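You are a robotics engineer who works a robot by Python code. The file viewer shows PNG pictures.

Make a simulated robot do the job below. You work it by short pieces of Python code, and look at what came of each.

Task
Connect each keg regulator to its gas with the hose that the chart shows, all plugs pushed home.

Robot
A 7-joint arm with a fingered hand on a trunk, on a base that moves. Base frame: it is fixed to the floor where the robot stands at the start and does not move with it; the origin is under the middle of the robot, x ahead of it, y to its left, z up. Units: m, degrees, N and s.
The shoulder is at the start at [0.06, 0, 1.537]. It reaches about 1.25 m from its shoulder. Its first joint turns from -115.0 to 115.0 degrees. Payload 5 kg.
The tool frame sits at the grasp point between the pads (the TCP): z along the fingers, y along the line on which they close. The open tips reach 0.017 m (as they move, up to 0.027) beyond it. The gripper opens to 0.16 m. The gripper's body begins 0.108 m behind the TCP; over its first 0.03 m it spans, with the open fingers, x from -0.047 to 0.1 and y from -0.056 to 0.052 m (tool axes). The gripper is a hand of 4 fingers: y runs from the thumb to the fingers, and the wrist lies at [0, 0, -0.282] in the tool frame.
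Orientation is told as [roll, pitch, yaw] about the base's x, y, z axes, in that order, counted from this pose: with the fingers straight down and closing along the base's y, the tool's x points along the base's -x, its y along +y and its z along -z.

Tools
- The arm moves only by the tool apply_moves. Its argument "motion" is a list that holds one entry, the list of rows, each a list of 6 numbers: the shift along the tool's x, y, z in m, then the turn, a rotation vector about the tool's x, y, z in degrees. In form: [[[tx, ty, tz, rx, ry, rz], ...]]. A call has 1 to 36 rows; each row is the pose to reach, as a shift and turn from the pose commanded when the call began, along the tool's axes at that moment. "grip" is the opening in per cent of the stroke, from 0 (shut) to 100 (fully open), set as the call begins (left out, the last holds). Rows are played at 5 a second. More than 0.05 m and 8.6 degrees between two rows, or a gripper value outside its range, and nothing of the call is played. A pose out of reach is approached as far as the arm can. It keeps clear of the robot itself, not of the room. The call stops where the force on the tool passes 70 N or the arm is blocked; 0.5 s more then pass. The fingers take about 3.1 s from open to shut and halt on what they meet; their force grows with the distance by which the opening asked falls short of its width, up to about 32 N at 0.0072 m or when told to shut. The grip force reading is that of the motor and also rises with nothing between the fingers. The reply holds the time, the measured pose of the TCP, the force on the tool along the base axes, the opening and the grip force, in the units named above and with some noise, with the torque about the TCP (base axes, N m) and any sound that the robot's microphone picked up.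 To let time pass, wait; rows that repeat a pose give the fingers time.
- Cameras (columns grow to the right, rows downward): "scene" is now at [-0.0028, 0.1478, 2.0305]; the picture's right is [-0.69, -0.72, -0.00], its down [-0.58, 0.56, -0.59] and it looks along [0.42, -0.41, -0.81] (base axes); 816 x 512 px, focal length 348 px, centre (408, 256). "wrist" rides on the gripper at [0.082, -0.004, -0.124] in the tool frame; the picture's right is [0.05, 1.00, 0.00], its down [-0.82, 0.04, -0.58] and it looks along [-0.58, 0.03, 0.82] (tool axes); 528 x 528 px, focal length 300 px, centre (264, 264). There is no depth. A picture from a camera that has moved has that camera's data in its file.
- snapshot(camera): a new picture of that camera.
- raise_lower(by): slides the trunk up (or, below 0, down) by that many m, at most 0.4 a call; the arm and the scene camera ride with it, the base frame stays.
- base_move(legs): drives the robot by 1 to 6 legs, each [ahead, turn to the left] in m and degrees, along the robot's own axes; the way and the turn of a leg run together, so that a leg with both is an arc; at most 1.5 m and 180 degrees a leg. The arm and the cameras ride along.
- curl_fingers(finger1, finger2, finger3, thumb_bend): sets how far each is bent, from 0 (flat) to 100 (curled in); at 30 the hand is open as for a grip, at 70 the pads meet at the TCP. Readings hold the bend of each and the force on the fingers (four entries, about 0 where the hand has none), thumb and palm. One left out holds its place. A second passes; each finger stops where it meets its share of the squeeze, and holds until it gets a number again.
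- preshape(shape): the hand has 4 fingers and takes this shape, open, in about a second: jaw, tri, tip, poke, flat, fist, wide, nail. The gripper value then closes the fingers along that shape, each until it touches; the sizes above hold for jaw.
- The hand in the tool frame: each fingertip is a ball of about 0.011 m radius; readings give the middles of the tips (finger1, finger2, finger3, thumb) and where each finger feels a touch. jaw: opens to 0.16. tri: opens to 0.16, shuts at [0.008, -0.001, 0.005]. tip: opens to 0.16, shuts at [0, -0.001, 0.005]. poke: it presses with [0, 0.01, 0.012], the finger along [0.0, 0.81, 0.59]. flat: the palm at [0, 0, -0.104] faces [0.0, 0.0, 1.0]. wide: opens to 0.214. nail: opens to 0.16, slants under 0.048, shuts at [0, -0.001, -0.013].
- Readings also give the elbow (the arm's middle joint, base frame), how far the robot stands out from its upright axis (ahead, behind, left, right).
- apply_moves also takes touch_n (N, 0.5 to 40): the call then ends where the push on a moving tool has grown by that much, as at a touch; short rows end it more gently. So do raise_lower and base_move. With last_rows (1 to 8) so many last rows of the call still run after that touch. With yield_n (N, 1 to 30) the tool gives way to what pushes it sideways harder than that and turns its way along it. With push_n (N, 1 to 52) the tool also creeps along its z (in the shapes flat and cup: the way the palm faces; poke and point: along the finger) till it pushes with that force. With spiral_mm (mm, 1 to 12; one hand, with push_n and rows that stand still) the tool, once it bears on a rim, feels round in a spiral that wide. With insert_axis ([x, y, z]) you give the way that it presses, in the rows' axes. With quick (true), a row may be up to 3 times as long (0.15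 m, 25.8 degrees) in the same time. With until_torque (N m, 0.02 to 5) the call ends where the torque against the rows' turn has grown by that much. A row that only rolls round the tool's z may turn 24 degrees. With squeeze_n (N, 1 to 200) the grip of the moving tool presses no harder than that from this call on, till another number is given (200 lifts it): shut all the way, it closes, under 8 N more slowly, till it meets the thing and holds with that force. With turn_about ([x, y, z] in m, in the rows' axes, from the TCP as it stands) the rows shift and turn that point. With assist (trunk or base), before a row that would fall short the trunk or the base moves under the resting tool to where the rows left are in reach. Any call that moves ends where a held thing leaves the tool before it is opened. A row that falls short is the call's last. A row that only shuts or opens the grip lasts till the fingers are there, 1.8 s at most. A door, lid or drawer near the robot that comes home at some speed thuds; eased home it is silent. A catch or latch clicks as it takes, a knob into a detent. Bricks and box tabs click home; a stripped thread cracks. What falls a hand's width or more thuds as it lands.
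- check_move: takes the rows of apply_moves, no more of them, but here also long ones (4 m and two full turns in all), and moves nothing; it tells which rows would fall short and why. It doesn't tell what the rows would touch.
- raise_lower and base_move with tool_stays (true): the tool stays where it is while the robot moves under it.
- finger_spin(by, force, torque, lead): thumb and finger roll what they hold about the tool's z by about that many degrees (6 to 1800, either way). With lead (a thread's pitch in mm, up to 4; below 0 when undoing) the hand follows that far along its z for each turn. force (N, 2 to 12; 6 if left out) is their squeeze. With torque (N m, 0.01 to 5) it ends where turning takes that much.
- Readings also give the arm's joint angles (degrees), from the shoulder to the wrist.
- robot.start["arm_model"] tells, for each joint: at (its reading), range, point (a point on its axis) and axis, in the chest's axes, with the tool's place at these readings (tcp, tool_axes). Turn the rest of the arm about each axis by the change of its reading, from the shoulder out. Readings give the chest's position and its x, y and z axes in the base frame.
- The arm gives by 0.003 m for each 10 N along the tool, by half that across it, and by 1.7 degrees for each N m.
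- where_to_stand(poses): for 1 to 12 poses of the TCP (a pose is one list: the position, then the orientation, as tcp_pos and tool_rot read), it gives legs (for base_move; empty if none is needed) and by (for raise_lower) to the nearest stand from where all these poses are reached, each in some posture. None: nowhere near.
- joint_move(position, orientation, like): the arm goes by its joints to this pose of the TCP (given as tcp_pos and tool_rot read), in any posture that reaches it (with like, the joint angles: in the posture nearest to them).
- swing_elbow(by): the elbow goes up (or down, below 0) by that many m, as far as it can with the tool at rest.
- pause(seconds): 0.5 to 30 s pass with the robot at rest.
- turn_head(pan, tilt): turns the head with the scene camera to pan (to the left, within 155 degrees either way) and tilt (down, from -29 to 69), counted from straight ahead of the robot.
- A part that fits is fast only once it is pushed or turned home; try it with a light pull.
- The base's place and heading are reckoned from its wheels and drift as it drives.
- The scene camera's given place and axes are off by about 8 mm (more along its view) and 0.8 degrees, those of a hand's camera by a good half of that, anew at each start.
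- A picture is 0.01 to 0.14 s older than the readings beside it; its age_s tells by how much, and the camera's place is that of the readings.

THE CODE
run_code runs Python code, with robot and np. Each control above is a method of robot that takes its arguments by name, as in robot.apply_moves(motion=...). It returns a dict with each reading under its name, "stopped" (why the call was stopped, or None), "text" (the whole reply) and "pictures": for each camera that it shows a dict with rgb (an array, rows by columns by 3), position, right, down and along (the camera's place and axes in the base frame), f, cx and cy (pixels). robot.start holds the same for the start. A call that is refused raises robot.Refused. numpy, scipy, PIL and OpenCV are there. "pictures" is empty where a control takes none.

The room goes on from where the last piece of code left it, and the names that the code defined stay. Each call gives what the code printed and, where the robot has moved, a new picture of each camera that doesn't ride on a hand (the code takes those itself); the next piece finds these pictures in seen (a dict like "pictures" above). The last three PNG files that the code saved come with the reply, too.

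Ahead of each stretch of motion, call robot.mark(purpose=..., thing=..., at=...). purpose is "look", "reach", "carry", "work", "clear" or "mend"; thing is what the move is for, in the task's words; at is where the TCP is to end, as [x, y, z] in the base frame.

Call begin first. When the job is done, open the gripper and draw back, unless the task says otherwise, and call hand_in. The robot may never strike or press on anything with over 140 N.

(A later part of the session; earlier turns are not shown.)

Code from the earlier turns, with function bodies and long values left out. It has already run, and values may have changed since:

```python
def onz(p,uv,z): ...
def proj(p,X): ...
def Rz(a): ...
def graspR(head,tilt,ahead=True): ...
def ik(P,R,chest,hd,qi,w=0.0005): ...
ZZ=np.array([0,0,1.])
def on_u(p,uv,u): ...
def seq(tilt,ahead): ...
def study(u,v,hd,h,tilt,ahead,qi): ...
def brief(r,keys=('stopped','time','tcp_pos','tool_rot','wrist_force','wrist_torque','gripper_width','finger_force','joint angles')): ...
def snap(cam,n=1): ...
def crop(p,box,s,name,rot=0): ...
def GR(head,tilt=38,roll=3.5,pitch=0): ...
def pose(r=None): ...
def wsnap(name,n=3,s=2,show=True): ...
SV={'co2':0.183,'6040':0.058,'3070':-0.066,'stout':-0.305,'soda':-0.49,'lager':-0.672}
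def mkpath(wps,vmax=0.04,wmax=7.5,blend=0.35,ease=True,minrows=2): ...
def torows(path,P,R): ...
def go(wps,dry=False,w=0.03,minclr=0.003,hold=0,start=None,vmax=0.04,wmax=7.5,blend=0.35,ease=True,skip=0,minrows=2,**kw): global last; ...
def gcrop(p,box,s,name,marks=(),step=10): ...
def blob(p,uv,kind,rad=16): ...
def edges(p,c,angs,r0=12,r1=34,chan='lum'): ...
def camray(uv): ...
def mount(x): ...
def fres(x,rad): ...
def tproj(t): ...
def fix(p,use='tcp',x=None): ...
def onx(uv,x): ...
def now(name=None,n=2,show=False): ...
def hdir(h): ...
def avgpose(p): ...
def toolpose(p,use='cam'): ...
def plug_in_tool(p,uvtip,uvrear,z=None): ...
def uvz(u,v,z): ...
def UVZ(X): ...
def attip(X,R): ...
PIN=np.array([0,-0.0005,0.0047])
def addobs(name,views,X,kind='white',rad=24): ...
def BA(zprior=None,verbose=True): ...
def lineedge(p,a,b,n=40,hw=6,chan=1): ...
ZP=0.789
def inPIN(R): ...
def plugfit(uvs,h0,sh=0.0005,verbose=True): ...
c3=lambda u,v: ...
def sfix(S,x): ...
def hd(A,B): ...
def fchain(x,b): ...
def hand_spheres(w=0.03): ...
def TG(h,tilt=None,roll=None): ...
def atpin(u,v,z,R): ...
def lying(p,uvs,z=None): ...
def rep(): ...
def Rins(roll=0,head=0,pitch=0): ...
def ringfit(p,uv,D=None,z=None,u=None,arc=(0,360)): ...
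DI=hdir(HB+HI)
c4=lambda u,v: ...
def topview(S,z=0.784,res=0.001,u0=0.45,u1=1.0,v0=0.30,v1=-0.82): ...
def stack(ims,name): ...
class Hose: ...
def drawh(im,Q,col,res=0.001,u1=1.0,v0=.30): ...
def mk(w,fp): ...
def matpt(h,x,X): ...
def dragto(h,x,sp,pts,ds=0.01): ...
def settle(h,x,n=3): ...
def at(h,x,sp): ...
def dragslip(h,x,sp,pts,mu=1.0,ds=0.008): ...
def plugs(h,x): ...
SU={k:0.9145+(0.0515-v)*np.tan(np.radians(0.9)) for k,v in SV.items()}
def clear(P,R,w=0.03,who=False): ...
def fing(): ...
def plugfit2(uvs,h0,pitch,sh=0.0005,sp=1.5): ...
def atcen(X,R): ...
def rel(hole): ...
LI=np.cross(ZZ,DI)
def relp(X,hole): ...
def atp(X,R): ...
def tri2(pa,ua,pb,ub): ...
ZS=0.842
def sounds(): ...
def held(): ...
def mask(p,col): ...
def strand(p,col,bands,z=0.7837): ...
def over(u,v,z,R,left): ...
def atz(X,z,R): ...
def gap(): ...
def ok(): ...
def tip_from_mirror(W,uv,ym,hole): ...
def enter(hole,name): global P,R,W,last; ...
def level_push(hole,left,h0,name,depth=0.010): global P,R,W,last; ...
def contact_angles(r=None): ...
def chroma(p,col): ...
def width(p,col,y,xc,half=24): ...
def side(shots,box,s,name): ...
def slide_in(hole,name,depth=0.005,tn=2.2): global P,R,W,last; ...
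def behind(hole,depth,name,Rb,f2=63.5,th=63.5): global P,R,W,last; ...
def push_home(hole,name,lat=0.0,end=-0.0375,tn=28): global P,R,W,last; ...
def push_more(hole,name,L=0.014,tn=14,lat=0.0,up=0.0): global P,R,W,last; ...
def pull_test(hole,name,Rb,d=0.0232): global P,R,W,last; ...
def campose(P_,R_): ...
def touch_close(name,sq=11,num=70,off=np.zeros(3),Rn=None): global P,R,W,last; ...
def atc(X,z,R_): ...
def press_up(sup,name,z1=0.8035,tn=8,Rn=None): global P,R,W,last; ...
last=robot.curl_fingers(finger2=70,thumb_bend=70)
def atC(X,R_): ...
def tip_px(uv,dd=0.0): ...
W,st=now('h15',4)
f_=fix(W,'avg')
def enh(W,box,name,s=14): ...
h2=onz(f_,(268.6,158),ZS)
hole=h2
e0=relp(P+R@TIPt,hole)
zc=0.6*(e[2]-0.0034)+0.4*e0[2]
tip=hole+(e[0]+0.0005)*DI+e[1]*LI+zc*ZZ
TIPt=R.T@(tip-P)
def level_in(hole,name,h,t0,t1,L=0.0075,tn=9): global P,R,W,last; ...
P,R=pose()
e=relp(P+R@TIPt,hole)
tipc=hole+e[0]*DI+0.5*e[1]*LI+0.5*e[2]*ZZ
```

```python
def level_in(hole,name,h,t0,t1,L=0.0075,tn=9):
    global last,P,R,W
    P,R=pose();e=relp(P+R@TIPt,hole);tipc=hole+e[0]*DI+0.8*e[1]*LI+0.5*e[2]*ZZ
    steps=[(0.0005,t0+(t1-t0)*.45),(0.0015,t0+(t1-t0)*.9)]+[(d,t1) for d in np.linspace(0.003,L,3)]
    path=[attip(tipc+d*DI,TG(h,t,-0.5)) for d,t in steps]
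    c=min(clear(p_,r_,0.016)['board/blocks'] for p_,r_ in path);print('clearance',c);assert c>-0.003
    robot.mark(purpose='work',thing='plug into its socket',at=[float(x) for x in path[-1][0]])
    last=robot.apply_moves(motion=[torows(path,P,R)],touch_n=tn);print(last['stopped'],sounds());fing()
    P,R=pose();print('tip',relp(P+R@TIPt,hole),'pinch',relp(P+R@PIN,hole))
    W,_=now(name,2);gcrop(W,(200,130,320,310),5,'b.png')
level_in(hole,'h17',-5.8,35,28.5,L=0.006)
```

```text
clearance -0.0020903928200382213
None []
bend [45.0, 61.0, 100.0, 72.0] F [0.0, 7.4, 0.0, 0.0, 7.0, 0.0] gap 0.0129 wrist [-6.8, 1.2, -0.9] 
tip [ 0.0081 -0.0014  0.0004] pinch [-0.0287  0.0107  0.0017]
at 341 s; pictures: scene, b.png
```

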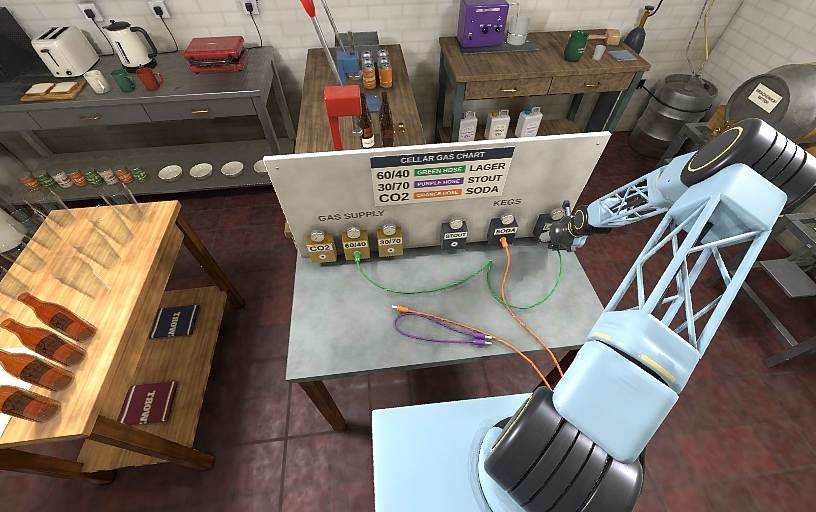

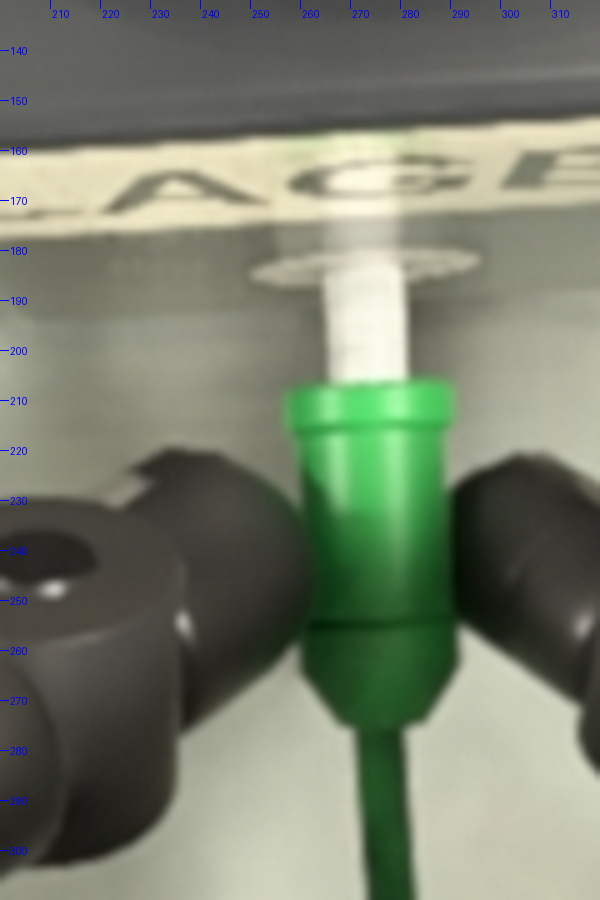

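```python
behind(hole,0.008,'h18',TG(0,34,-0.5),59,65.3)
```

```text
bend [45.0, 57.0, 100.0, 65.0] F [0.0, 0.1, 0.0, 0.0, 0.1, 0.1] gap 0.0348 wrist [-0.3, -0.1, -0.1] 
6 rows, clearance {'table': 0.0477, 'board/blocks': 0.0007}
{'stopped': None, 'time': 344.4, 'tcp_pos': [0.7094, -0.8212, 0.8448], 'tool_rot': [-0.3, 33.6, 168.1], 'wrist_force': [0.7, -1.0, -0.3], 'wrist_torque': [0.0, 0.02, -0.01], 'gripper_width': 0.0724, 'finger_force': 0.0, 'joint angles': [57.9, 67.6, 26.0, 95.0, -44.8, -3.1, 83.1]}
bend [45.0, 59.0, 100.0, 65.0] F [0.1, 0.1, 0.0, 0.0, 0.1, 0.1] gap 0.0315 wrist [0.7, -1.0, -0.3] 
pinch [-0.0585 -0.0003 -0.0011]
at 344 s; pictures: scene, a.png
```

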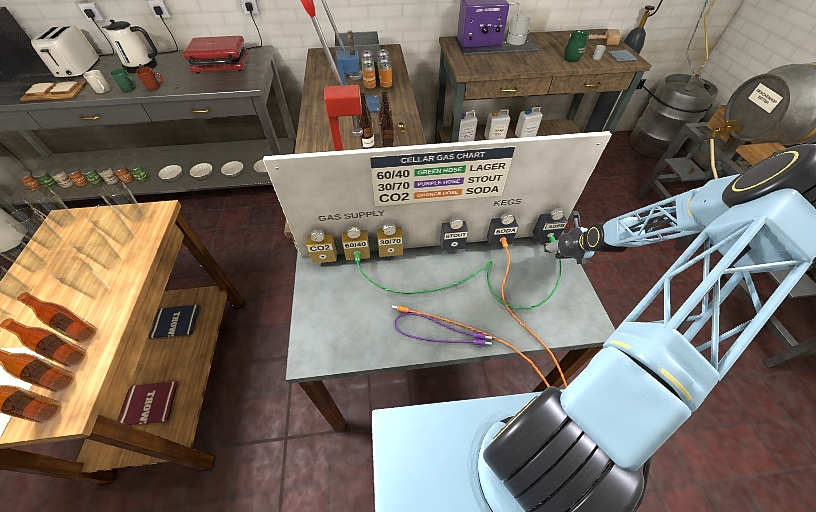

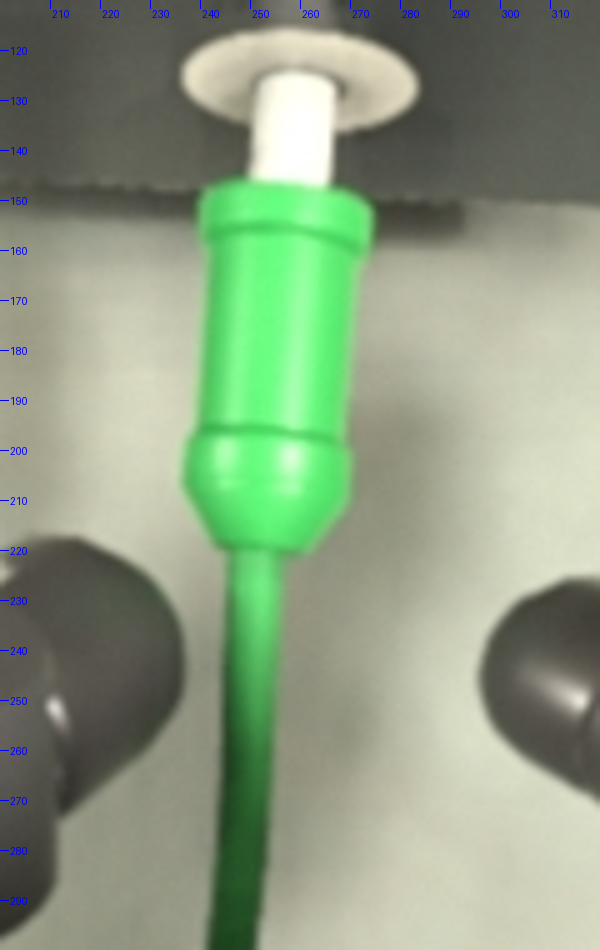

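```python
push_home(hole,'h19',lat=0.0,end=-0.023,tn=27)
```

```text
bend [45.0, 69.0, 100.0, 69.0] F [0.1, 0.1, 0.0, 0.0, 0.1, 0.0] gap 0.0025 wrist [0.4, 0.0, 0.1] 
pinch [-0.0585 -0.0005 -0.001 ]
None []
bend [45.0, 70.0, 100.0, 69.0] F [0.0, 0.1, 0.1, 0.0, 0.1, 0.1] gap 0.0003 wrist [-0.4, -0.1, 0.6] 
pinch [-0.0222  0.0016  0.0006]
at 350 s; pictures: scene, a.png
```

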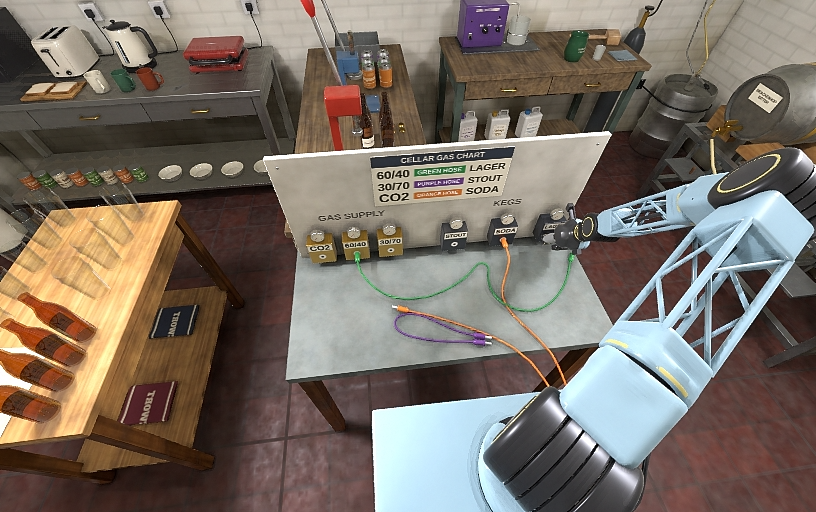

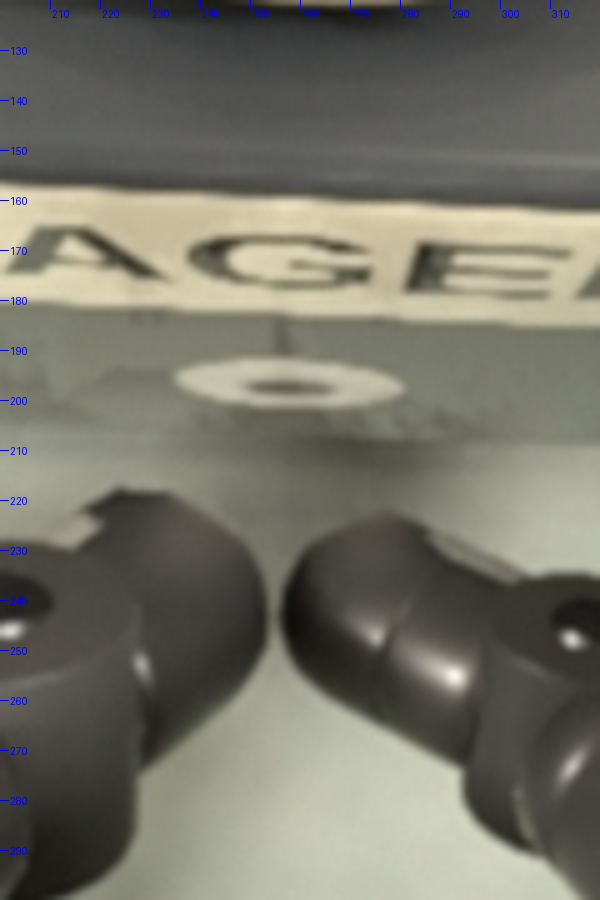

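```python
W,_=now('h20',2,True);S=snap('scene',4);topview(S).save('t.png');gcrop(S,(520,200,620,320),8,'a.png')
```

```text
at 350 s; pictures: w.png, t.png, a.png
```

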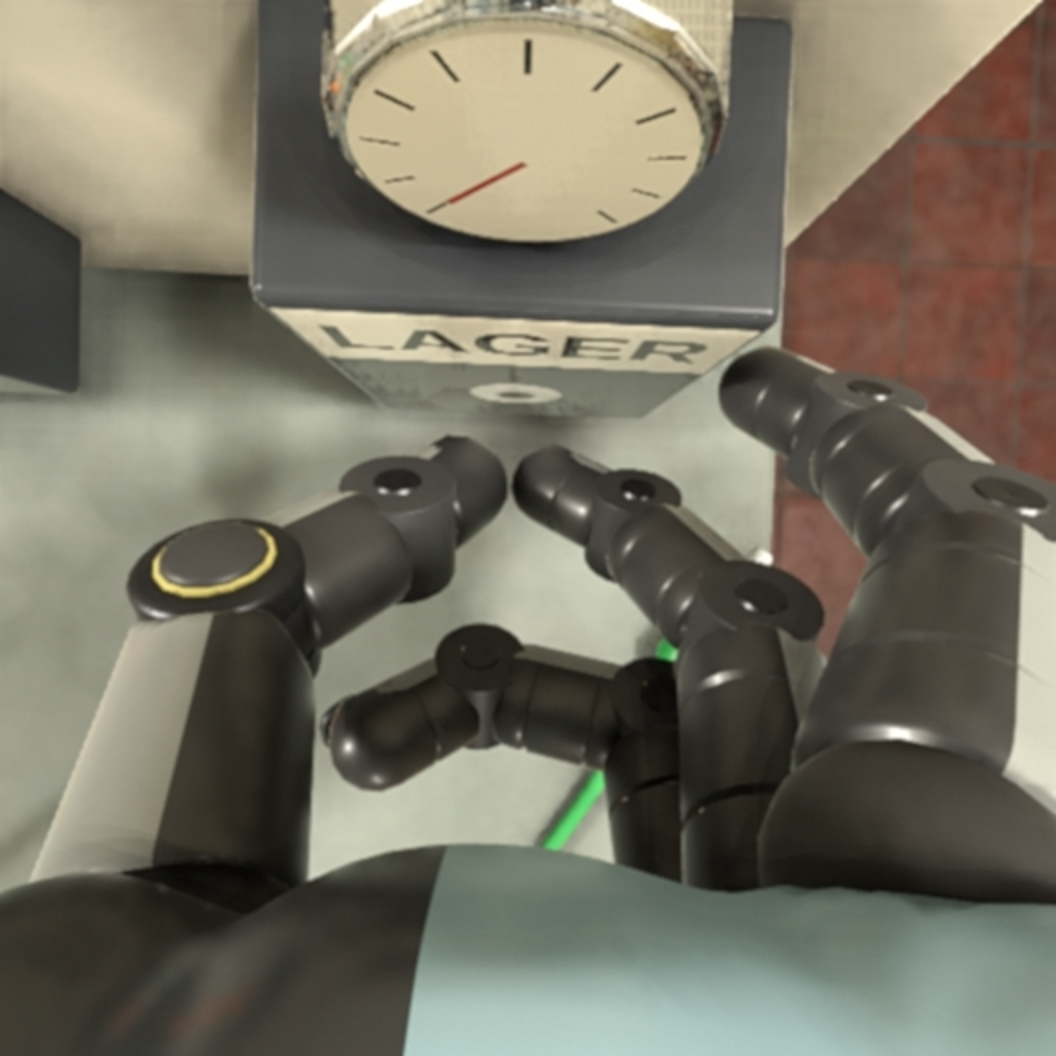

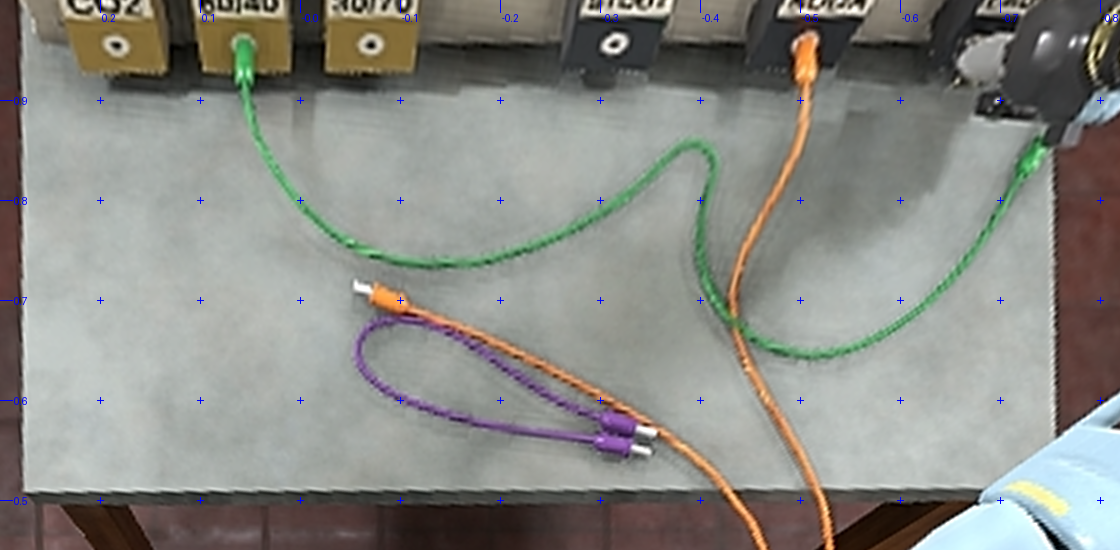

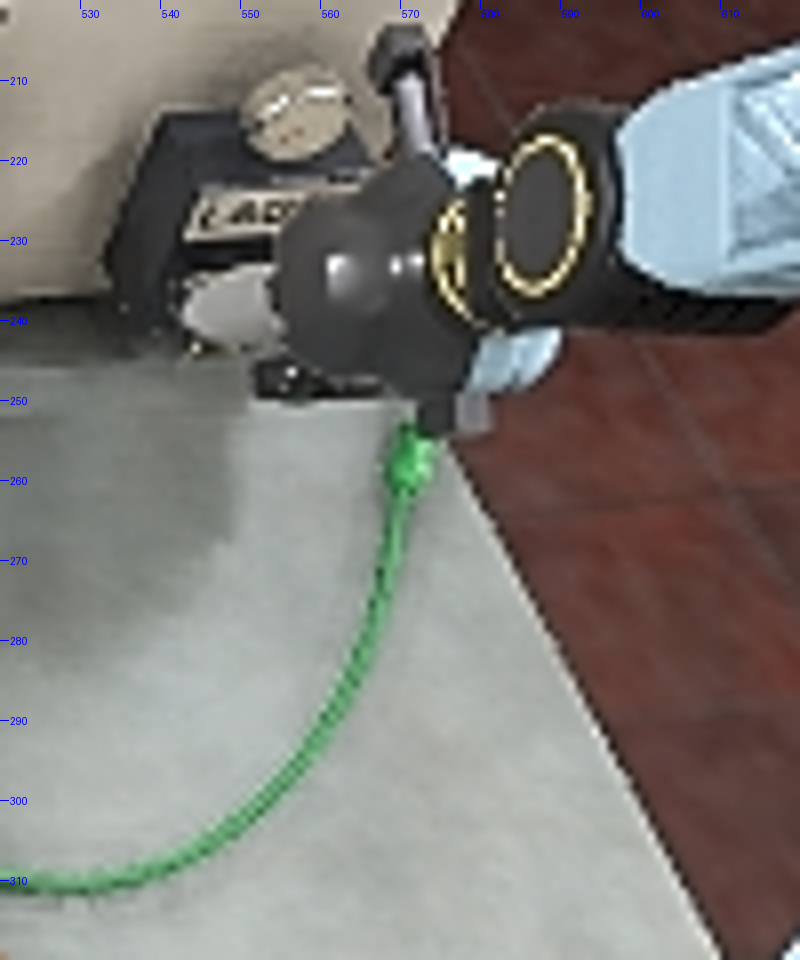

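```python
f_=fix(W,'avg')
a=onz(f_,(383,276),ZP+0.002);b=onz(f_,(331,327),ZP);print(UVZ(a),UVZ(b),hd(a,b))
print([UVZ(onz(f_,uv,0.781)) for uv in ((391,130),(388,270))])
for r in (-12,-1,10):
    R_=TG(0,40,r);print(r,[(R_@(np.array(t)-PIN))[2].round(4) for t in ((0,0.019,0.008),(0,-0.02,0.004))])
d_=(a-b);d_[2]=0;d_/=np.linalg.norm(d_);G=a-0.039*d_
robot.mark(purpose='mend',thing='fallen green hose plug',at=[float(x) for x in atz(G,0.796,TG(hd(a,b),40,-1))[0]])
last=robot.curl_fingers(finger2=63.5,thumb_bend=63.5);fing()
P,R=pose();hG=hd(a,b)
go([atp(hole-0.06*DI+0.003*ZZ-0.005*LI,TG(-8,36,-1)),atz(G-0.008*d_,0.824,TG(hG,40,-1))],start=(P,R),vmax=0.025,w=0.028,minclr=0.0,squeeze_n=11);fing()
W,_=now('h21',2,True);gcrop(W,(200,140,340,300),5,'a.png')
```

```text
[ 0.8839 -0.7484  0.791 ] [ 0.846  -0.7146  0.789 ] -41.8
[array([ 0.989 , -0.7518,  0.781 ]), array([ 0.888 , -0.7561,  0.781 ])]
-12 [np.float64(-0.0065), np.float64(0.0046)]
-1 [np.float64(-0.0029), np.float64(0.0009)]
10 [np.float64(0.0009), np.float64(-0.0029)]
bend [45.0, 63.0, 100.0, 62.0] F [0.0, 0.1, 0.0, 0.1, 0.0, 0.0] gap 0.0293 wrist [0.5, 0.3, -0.3] 
8 rows, clearance {'table': 0.0296, 'board/blocks': 0.0097}
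{'stopped': None, 'time': 352.8, 'tcp_pos': [0.6841, -0.8722, 0.8264], 'tool_rot': [-1.3, 40.2, 125.5], 'wrist_force': [0.1, 0.3, -0.5], 'wrist_torque': [0.01, 0.03, -0.01], 'gripper_width': 0.0772, 'finger_force': 0.1, 'joint angles': [29.9, 66.1, -5.4, 98.4, 3.8, -24.1, 97.8]}
bend [45.0, 63.0, 100.0, 62.0] F [0.0, 0.0, 0.1, 0.0, 0.0, 0.0] gap 0.0293 wrist [0.1, 0.3, -0.5]
at 353 s; pictures: scene, w.png, a.png
```

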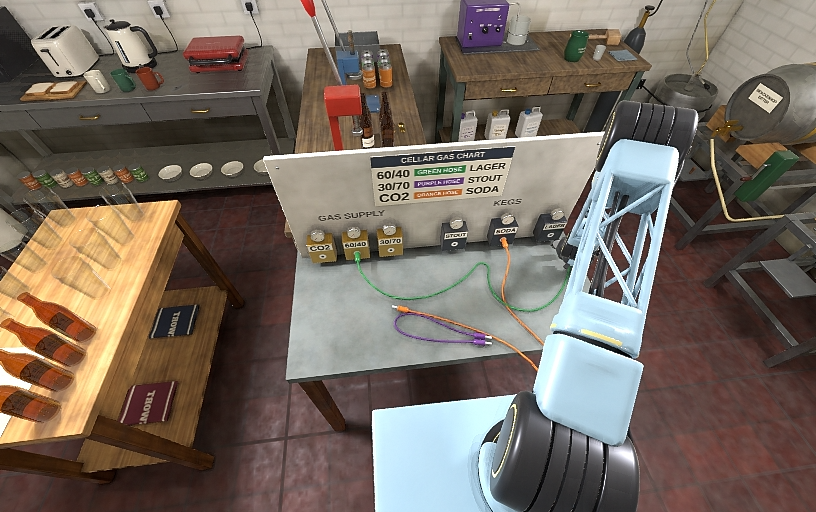

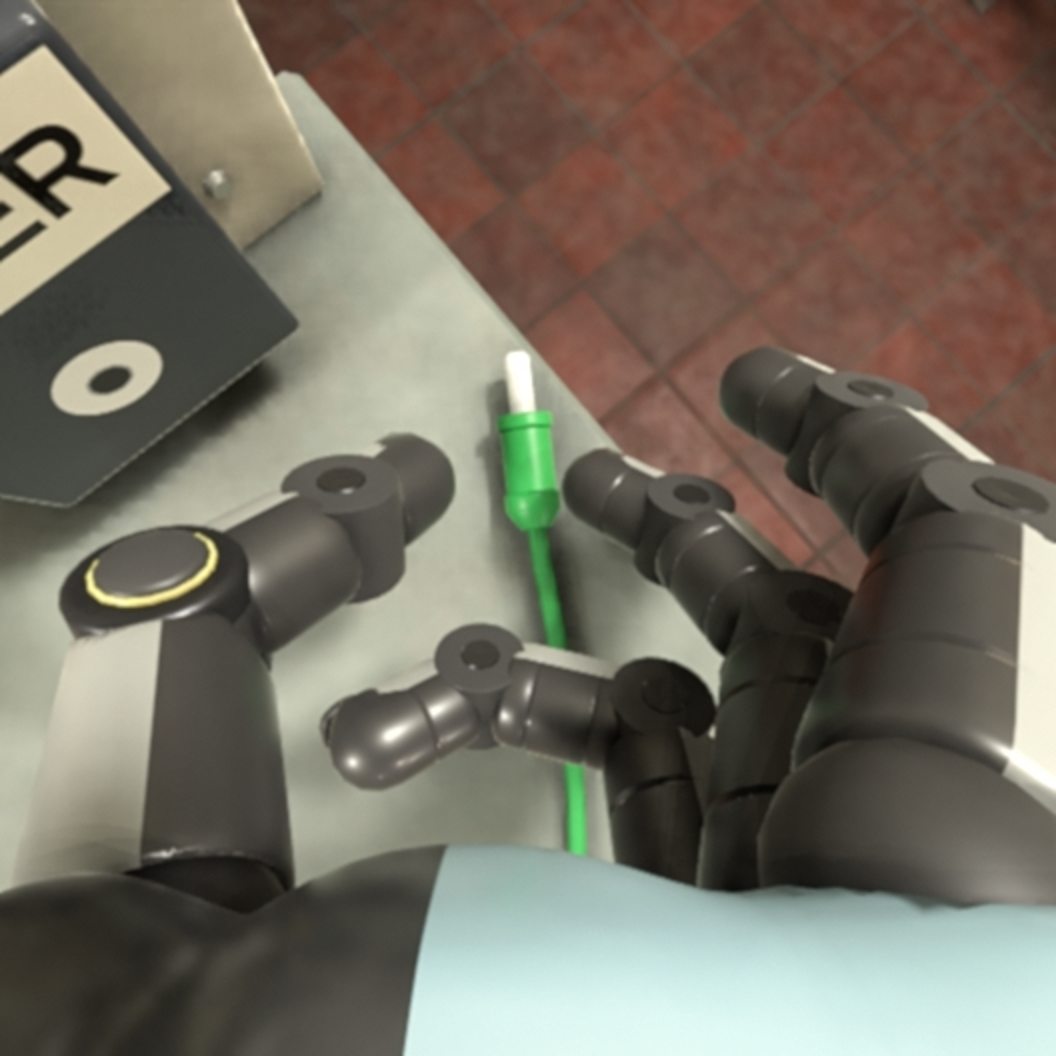

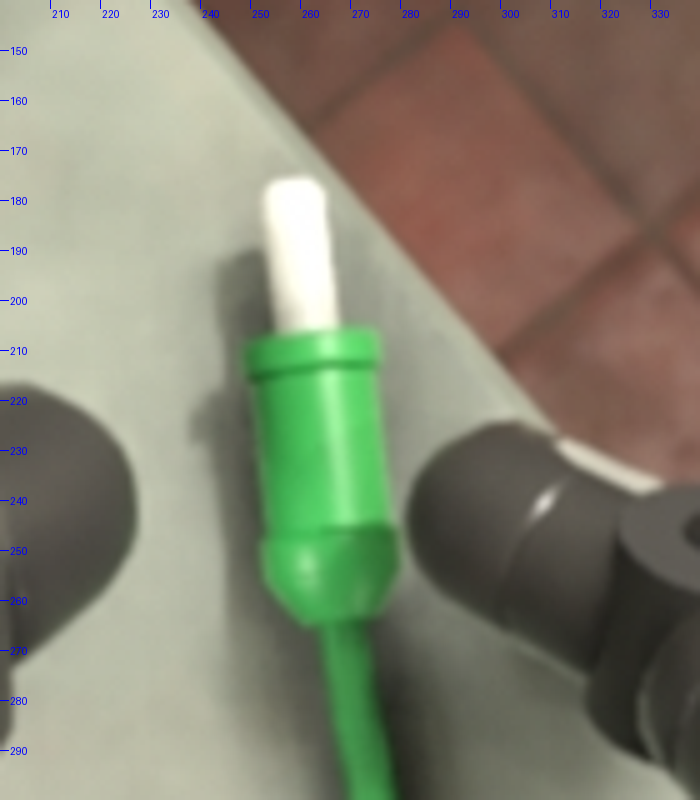

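```python
Tg,dg,hg=lying(W,[(258.7,175.5),(262.7,213.3),(267.5,264.5)])
f_=fix(W,'avg');EP=[UVZ(onz(f_,uv,0.781)) for uv in ((158,46),(238,140),(311,227))];print(EP)
G=Tg-0.039*dg;P,R=pose();Rg=TG(hg-5,40,-1)
go([atz(G,0.803,Rg)],start=(P,R),vmax=0.012,w=0.028);fing()
W,_=now('h22',1);gcrop(W,(200,140,320,300),5,'b.png')
P,R=pose();print(UVZ(P+R@PIN),UVZ(G))
```

```text
tip [ 0.8847 -0.7491  0.789 ] heading -33.4 len 0.0567
[array([ 1.0033, -0.7554,  0.781 ]), array([ 0.9159, -0.7564,  0.781 ]), array([ 0.839 , -0.7568,  0.781 ])]
4 rows, clearance {'table': 0.0086, 'board/blocks': 0.0444}
{'stopped': None, 'time': 354.0, 'tcp_pos': [0.6837, -0.883, 0.8055], 'tool_rot': [-1.4, 39.9, 129.1], 'wrist_force': [0.9, 0.1, -0.9], 'wrist_torque': [0.01, -0.02, -0.02], 'gripper_width': 0.0772, 'finger_force': 0.0, 'joint angles': [33.0, 68.3, -3.5, 95.7, -2.0, -24.0, 97.6]}
bend [45.0, 63.0, 100.0, 62.0] F [0.0, 0.0, 0.0, 0.0, 0.1, 0.0] gap 0.0293 wrist [0.9, 0.1, -0.9] 
[ 0.8513 -0.7274  0.8019] [ 0.8521 -0.7276  0.789 ]
at 354 s; pictures: scene, b.png
```

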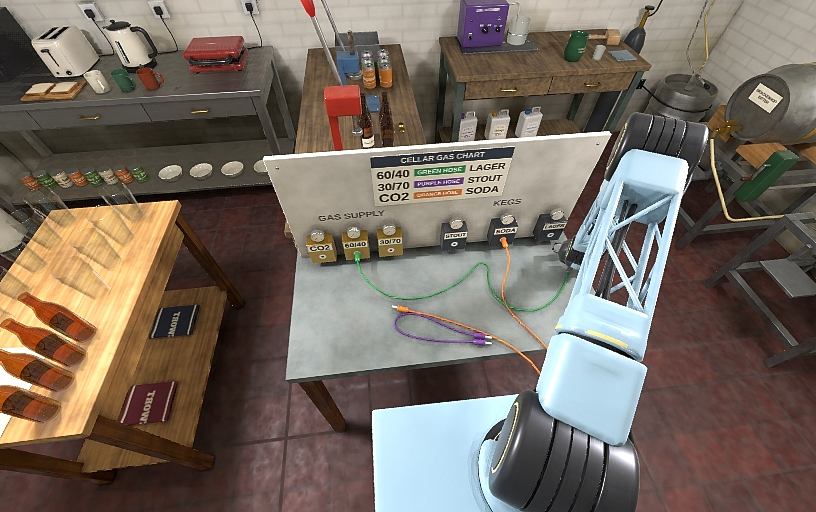

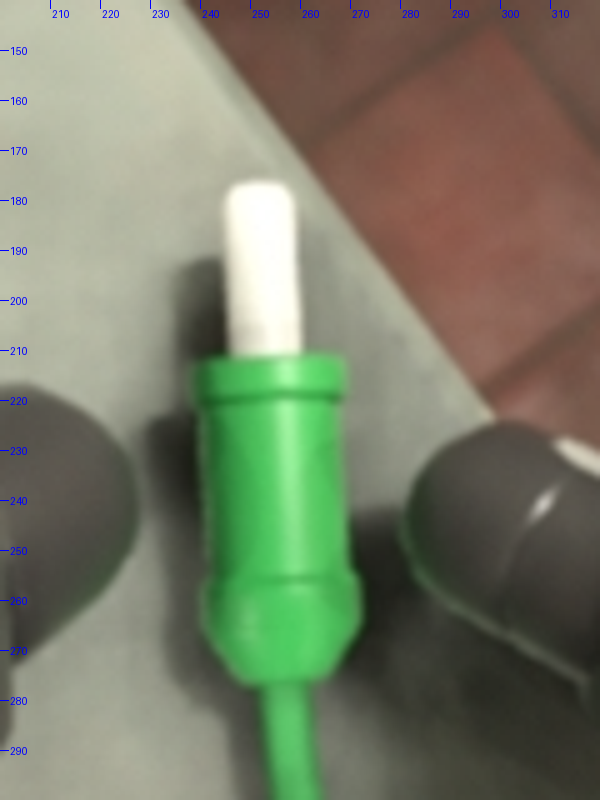

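```python
touch_close('h23')
```

```text
bend [45.0, 63.0, 100.0, 62.0] F [0.0, 0.3, 0.0, 0.0, 0.1, 0.1] gap 0.0308 wrist [0.1, -0.1, 0.1] 
touch [ 0.8521 -0.7281  0.7948] True
bend [45.0, 65.0, 100.0, 70.0] F [0.0, 11.4, 0.0, 0.0, 7.1, 0.0] gap 0.0129 wrist [1.0, 0.8, 4.2] 
closed [ 0.8524 -0.7264  0.7959]
at 358 s; pictures: scene, a.png
```

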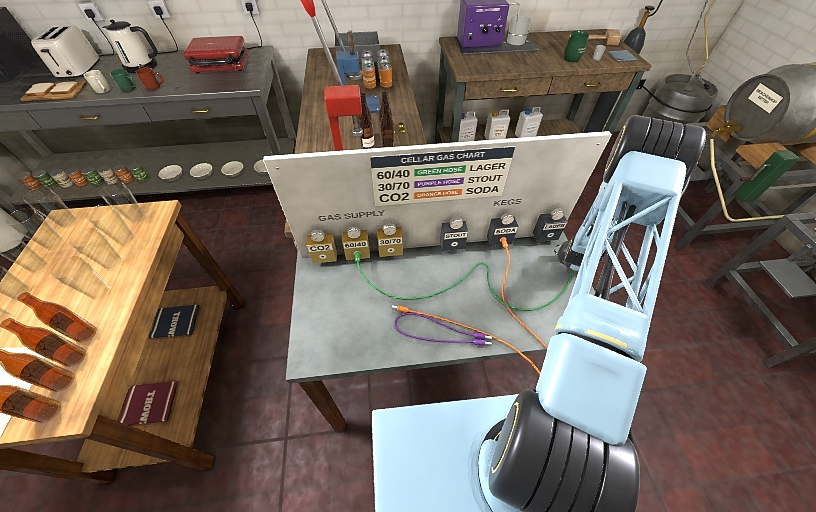

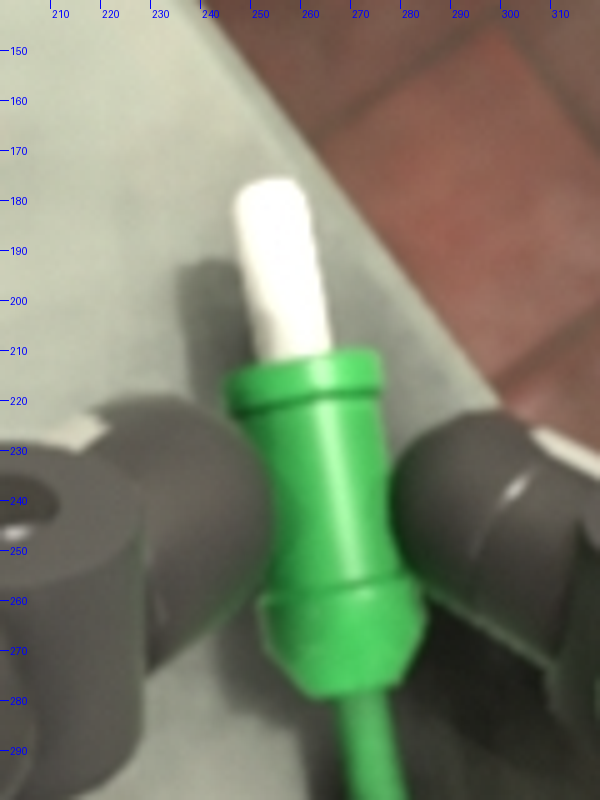

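```python
T2,d2,h2_=lying(W,[(253.5,176),(260.7,220),(271.5,279)])
P,R=pose();X0=P+R@PIN;cen=T2+((X0-T2)@d2)*d2;cen[2]=0.790;CEN=R.T@(cen-P);print('CEN',CEN,'behind tip',-(X0-T2)@d2)
dh=h2_-(-38.4);print(dh)
Re=TG(-dh+1,40,-12)
E=uvz(0.845,-0.7565+0.004,0.790)
wps=[atC(cen+0.0045*ZZ,R),atC(E+0.0075*ZZ,TG(-dh+1,40,-8)),atC(E+0.0045*ZZ,Re)]
for p_,r_ in wps:print([UVZ(p_+r_@np.array(last['fingertips'][i])) for i in (1,3)])
go(wps,start=(P,R),vmax=0.008,wmax=5,w=0.016,dry=True);
```

```text
tip [ 0.882  -0.7477  0.789 ] heading -25.5 len 0.0566
CEN [-0.0026  0.0059  0.01  ] behind tip 0.03592310793233368
12.899999999999999
[array([ 0.8413, -0.7438,  0.7973]), array([ 0.8617, -0.7155,  0.8003])]
[array([ 0.8426, -0.7668,  0.7986]), array([ 0.8482, -0.7329,  0.8057])]
[array([ 0.8426, -0.7668,  0.7945]), array([ 0.8481, -0.7335,  0.804 ])]
9 rows, clearance {'table': 0.0035, 'board/blocks': 0.0488}
every row is in reach
fingertips at the last pose, as now bent (base frame): [[0.671, -0.971, 0.806], [0.668, -0.925, 0.793], [0.627, -0.863, 0.831], [0.678, -0.893, 0.805]]
at 358 s; pictures: scene
```

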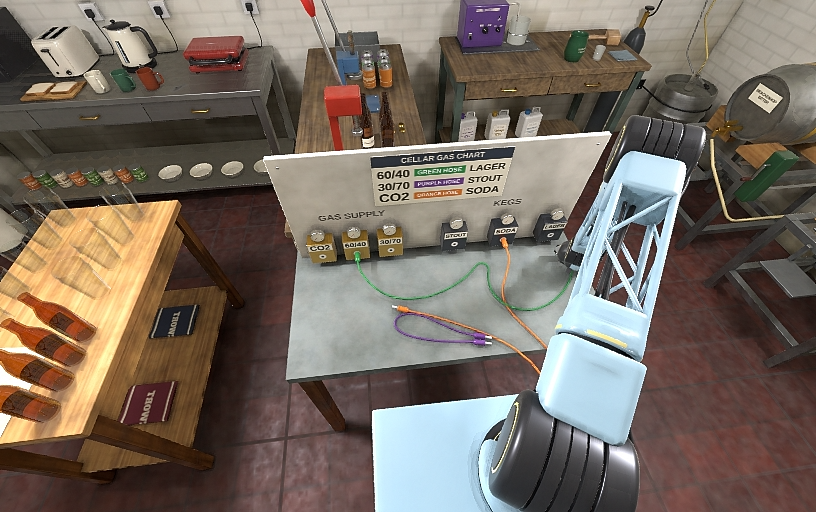

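```python
E=uvz(0.845,-0.7565+0.0025,0.790)
wps=[atC(cen+0.0045*ZZ,R),atC(E+0.0075*ZZ,TG(-dh+1,40,-8)),atC(E+0.0045*ZZ,Re)]
robot.mark(purpose='carry',thing='green hose plug, seating it in the fingers at the table edge',at=[float(x) for x in wps[-1][0]])
go(wps,start=(P,R),vmax=0.008,wmax=5,w=0.016);fing()
W,_=now('h24',2);f_=fix(W,'avg');P,R=pose();print(UVZ(P+R@CEN))
gcrop(W,(200,120,330,320),5,'a.png',marks=[tuple(proj(f_,uvz(u,-0.7565,0.781))) for u in (0.82,0.89,0.91)])
```

```text
9 rows, clearance {'table': 0.0035, 'board/blocks': 0.0488}
{'stopped': None, 'time': 360.0, 'tcp_pos': [0.6695, -0.9078, 0.8049], 'tool_rot': [-15.4, 38.7, 146.7], 'wrist_force': [0.2, -1.5, 3.1], 'wrist_torque': [0.06, -0.17, 0.05], 'gripper_width': 0.0667, 'finger_force': 2.0, 'joint angles': [77.8, 84.2, 45.5, 85.6, -63.5, 5.7, 92.8]}
bend [45.0, 69.0, 100.0, 69.0] F [0.0, 1.2, 0.0, 0.0, 2.6, 0.0] gap 0.0075 wrist [0.2, -1.5, 3.1] 
[ 0.8432 -0.7579  0.7945]
at 360 s; pictures: scene, a.png
```

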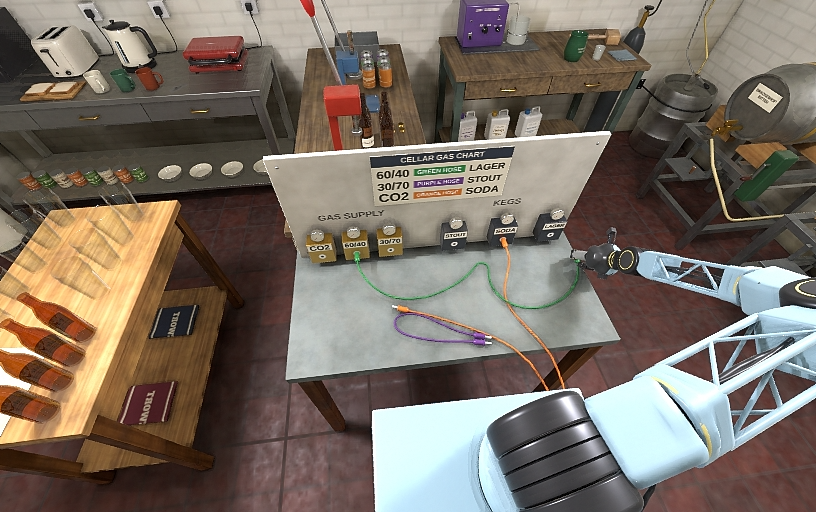

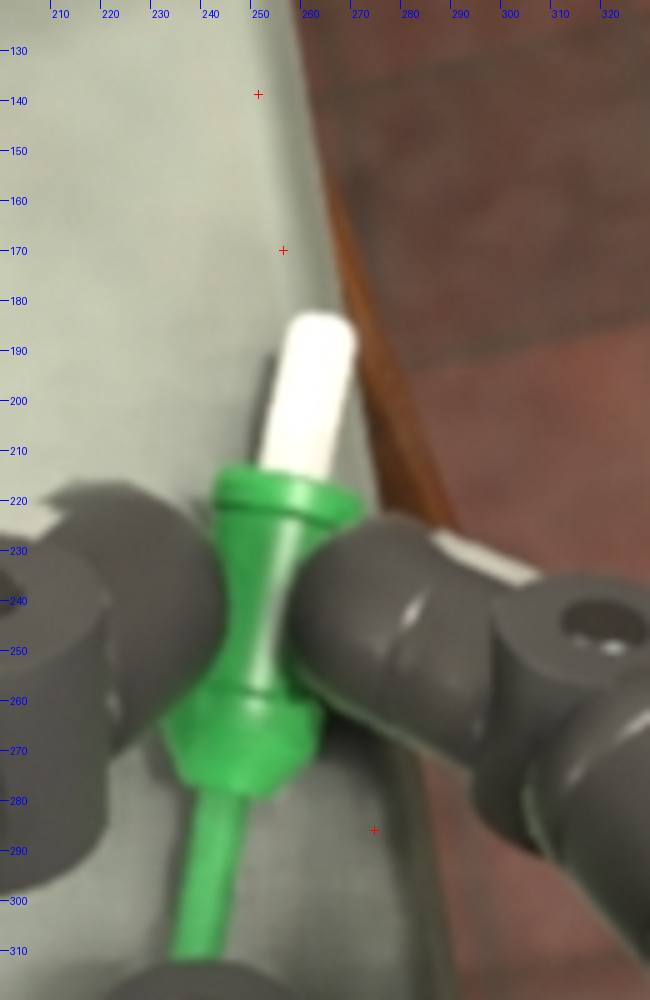

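```python
Tg,dg,hg=lying(W,[(264.8,182.3),(257,222),(245,280)])
for s in (0.025,0.038,0.05):print(s,UVZ(Tg-s*dg))
print([UVZ(onz(f_,uv,0.781)) for uv in ((251,125),(257.5,170),(278,290),(281,318))])
print([UVZ(P+R@np.array(last['fingertips'][i])) for i in (0,1,3)],UVZ(P+R@PIN),last['elbow'] if 'elbow' in last else '')
crop(W,(0,0,528,528),2,'w.png')
```

```text
tip [ 0.8781 -0.7623  0.789 ] heading -20.9 len 0.0554
0.025 [ 0.8548 -0.7534  0.789 ]
0.038 [ 0.8427 -0.7487  0.789 ]
0.05 [ 0.8314 -0.7444  0.789 ]
[array([ 0.9188, -0.7574,  0.781 ]), array([ 0.89 , -0.757,  0.781]), array([ 0.8175, -0.7579,  0.781 ]), array([ 0.8017, -0.7571,  0.781 ])]
[array([ 0.8534, -0.8191,  0.8063]), array([ 0.8412, -0.7658,  0.7975]), array([ 0.8457, -0.7373,  0.8041])] [ 0.8429 -0.7526  0.8015] [0.1609, -0.7665, 1.3251]
at 360 s; pictures: w.png
```

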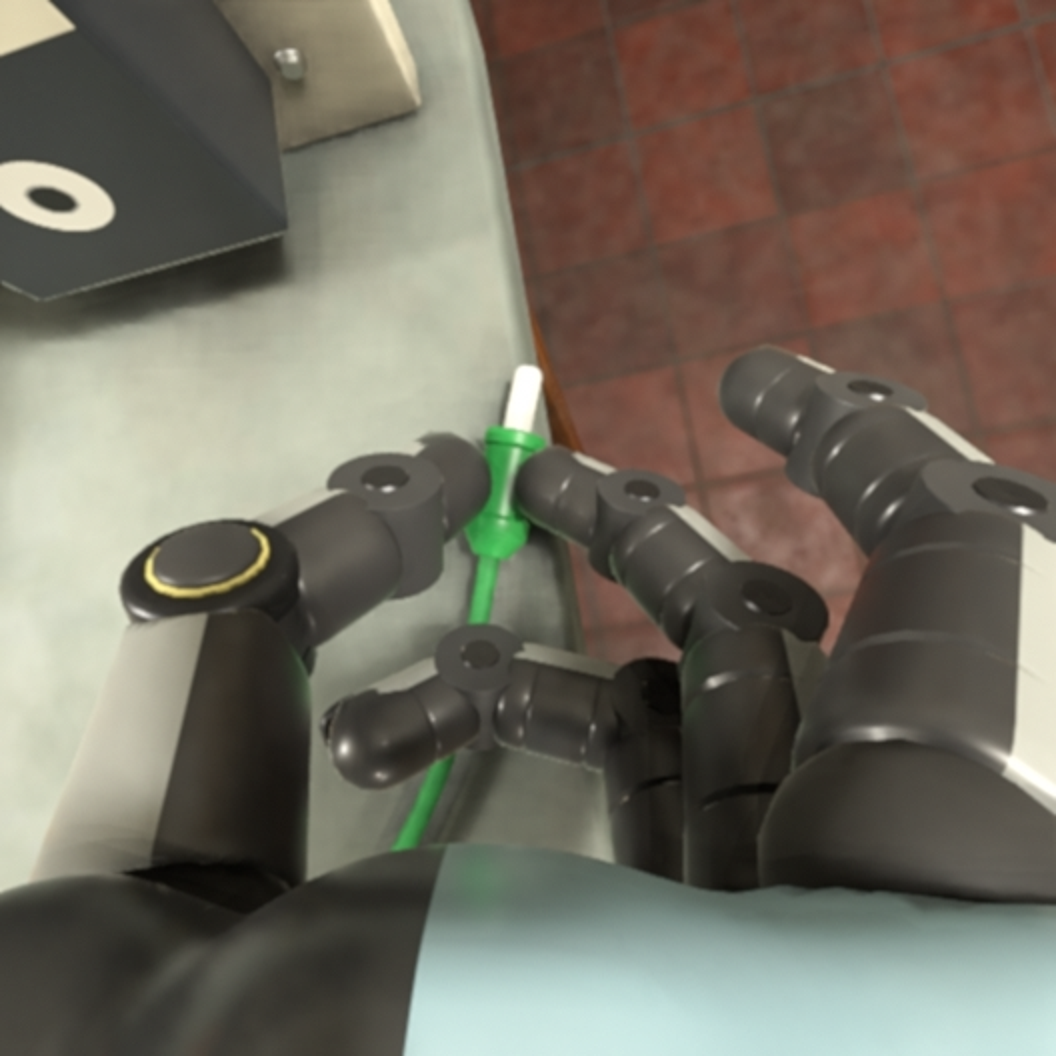

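```python
robot.mark(purpose='mend',thing='green hose plug, gripped anew at the table edge',at=[float(x) for x in atpin(0.8425,-0.7525,0.7922,TG(-20,40,-12))[0]])
last=robot.curl_fingers(finger2=63,thumb_bend=64.3);fing()
P,R=pose();print(UVZ(P+R@PIN))
W,_=now('h25',1);gcrop(W,(200,140,320,300),5,'a.png')
```

```text
bend [45.0, 63.0, 100.0, 64.0] F [0.1, 0.0, 0.1, 0.0, 0.0, 0.0] gap 0.0265 wrist [-0.4, 0.8, 0.5] 
[ 0.844  -0.7506  0.8007]
at 361 s; pictures: scene, a.png
```

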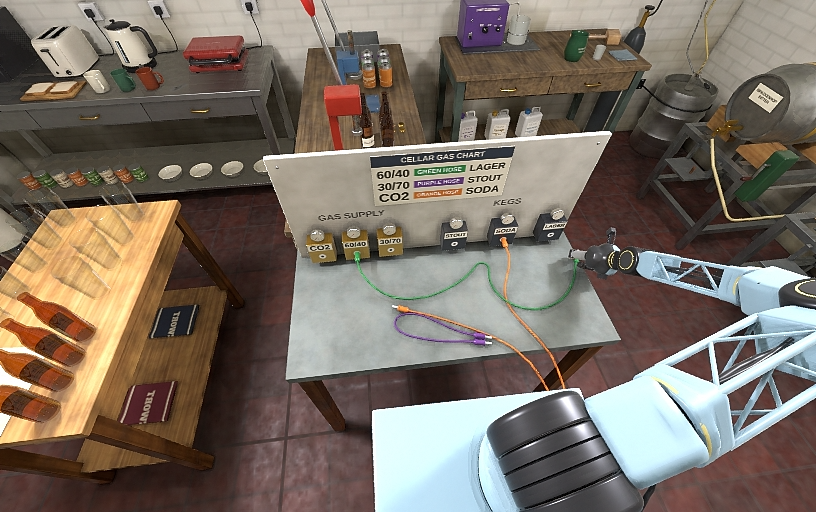

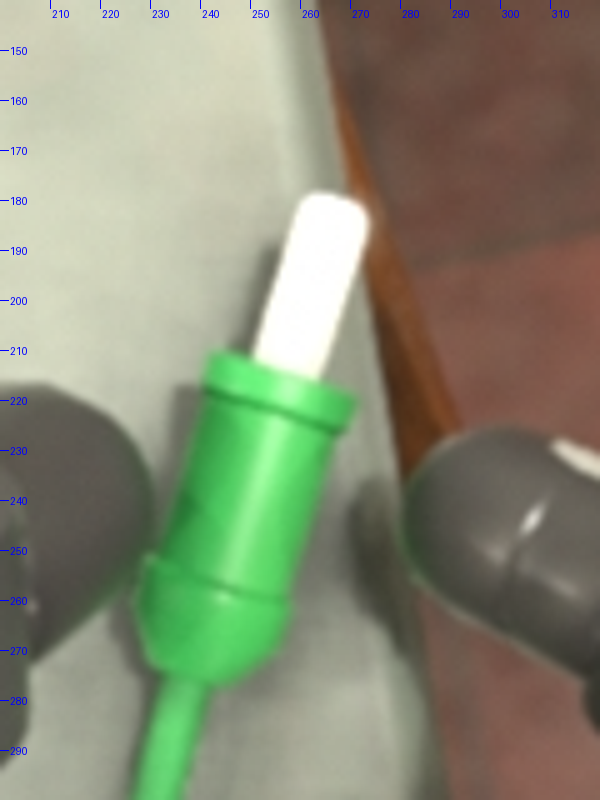

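```python
Tg,dg,hg=lying(W,[(267.8,178.6),(254.7,221),(237.5,276.5)])
G=Tg-0.038*dg;g=UVZ(G);print(g)
P,R=pose();Rg=TG(-20,40,-12)
path=[atpin(g[0],-0.7475,0.799,TG(-15,40,-12)),atpin(g[0],-0.747,0.796,TG(-18,40,-12)),atpin(g[0],-0.748,0.7942,Rg),atpin(g[0]-0.0005,-0.7505,0.7932,Rg),atpin(g[0]-0.001,-0.753,0.7925,Rg)]
for p_,r_ in path:print([UVZ(p_+r_@np.array(last['fingertips'][i])) for i in (1,3)])
last=robot.apply_moves(motion=[torows(path,P,R)],touch_n=2.2,squeeze_n=14);print(last['stopped']);fing()
P,R=pose();print(UVZ(P+R@PIN),[UVZ(P+R@np.array(last['fingertips'][i])) for i in (1,3)])
W,_=now('h26',1);gcrop(W,(200,140,320,300),5,'a.png')
```

```text
tip [ 0.8794 -0.7621  0.789 ] heading -26.6 len 0.0567
[ 0.8454 -0.7451  0.789 ]
[array([ 0.84  , -0.7705,  0.7933]), array([ 0.8511, -0.7246,  0.8046])]
[array([ 0.8388, -0.7697,  0.7903]), array([ 0.8523, -0.7245,  0.8016])]
[array([ 0.838 , -0.7704,  0.7885]), array([ 0.8531, -0.7257,  0.7998])]
[array([ 0.8375, -0.7729,  0.7875]), array([ 0.8526, -0.7282,  0.7988])]
[array([ 0.837 , -0.7754,  0.7868]), array([ 0.8521, -0.7307,  0.7981])]
None
bend [45.0, 63.0, 100.0, 64.0] F [0.1, 0.1, 0.0, 0.0, 0.1, 0.0] gap 0.0265 wrist [0.2, 0.0, -0.4] 
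[ 0.8439 -0.7523  0.792 ] [array([ 0.8363, -0.7747,  0.7862]), array([ 0.8517, -0.7301,  0.7975])]
at 363 s; pictures: scene, a.png
```

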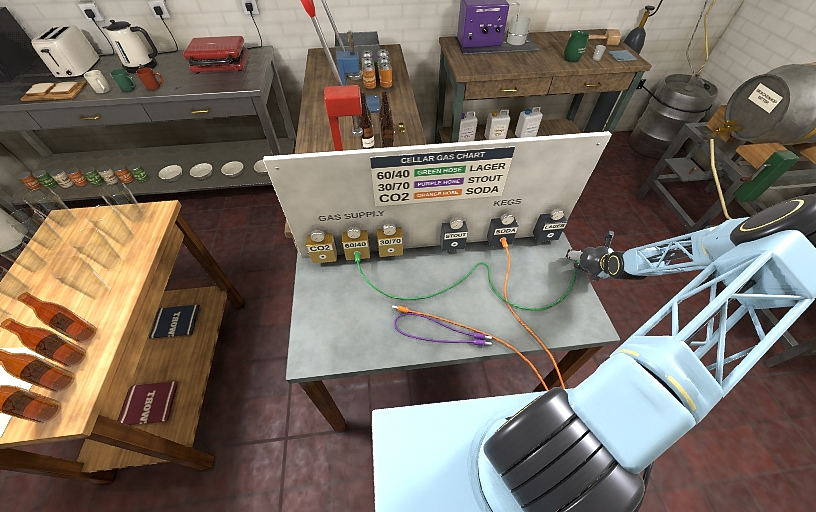

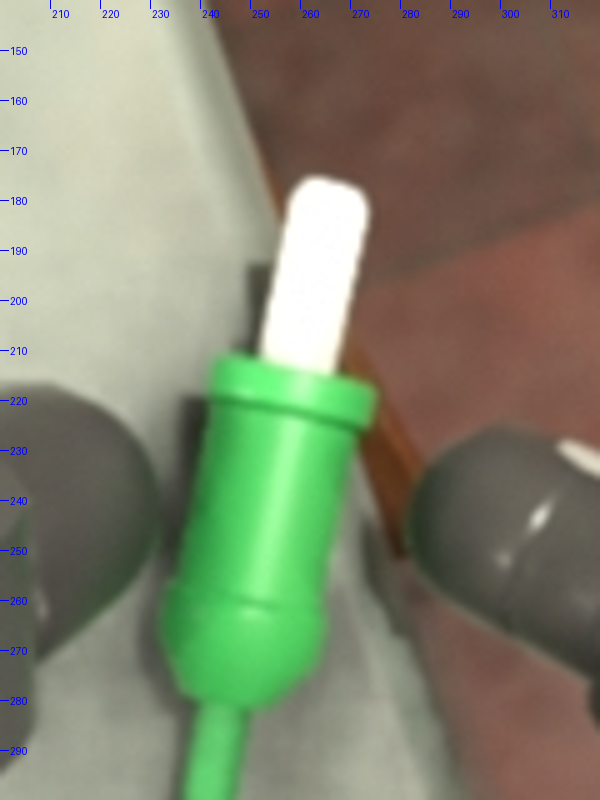

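```python
last=robot.curl_fingers(finger2=70,thumb_bend=70);fing()
P,R=pose();print(UVZ(P+R@PIN),[UVZ(P+R@np.array(last['fingertips'][i])) for i in (1,3)])
W,_=now('h27',1);gcrop(W,(200,140,320,300),5,'a.png')
```

```text
bend [45.0, 62.0, 100.0, 70.0] F [0.0, 6.3, 0.1, 0.0, 8.5, 0.0] gap 0.0131 wrist [1.3, 1.3, 3.4] 
[ 0.8435 -0.7519  0.794 ] [array([ 0.838 , -0.776 ,  0.7856]), array([ 0.8454, -0.743 ,  0.7969])]
at 365 s; pictures: scene, a.png
```

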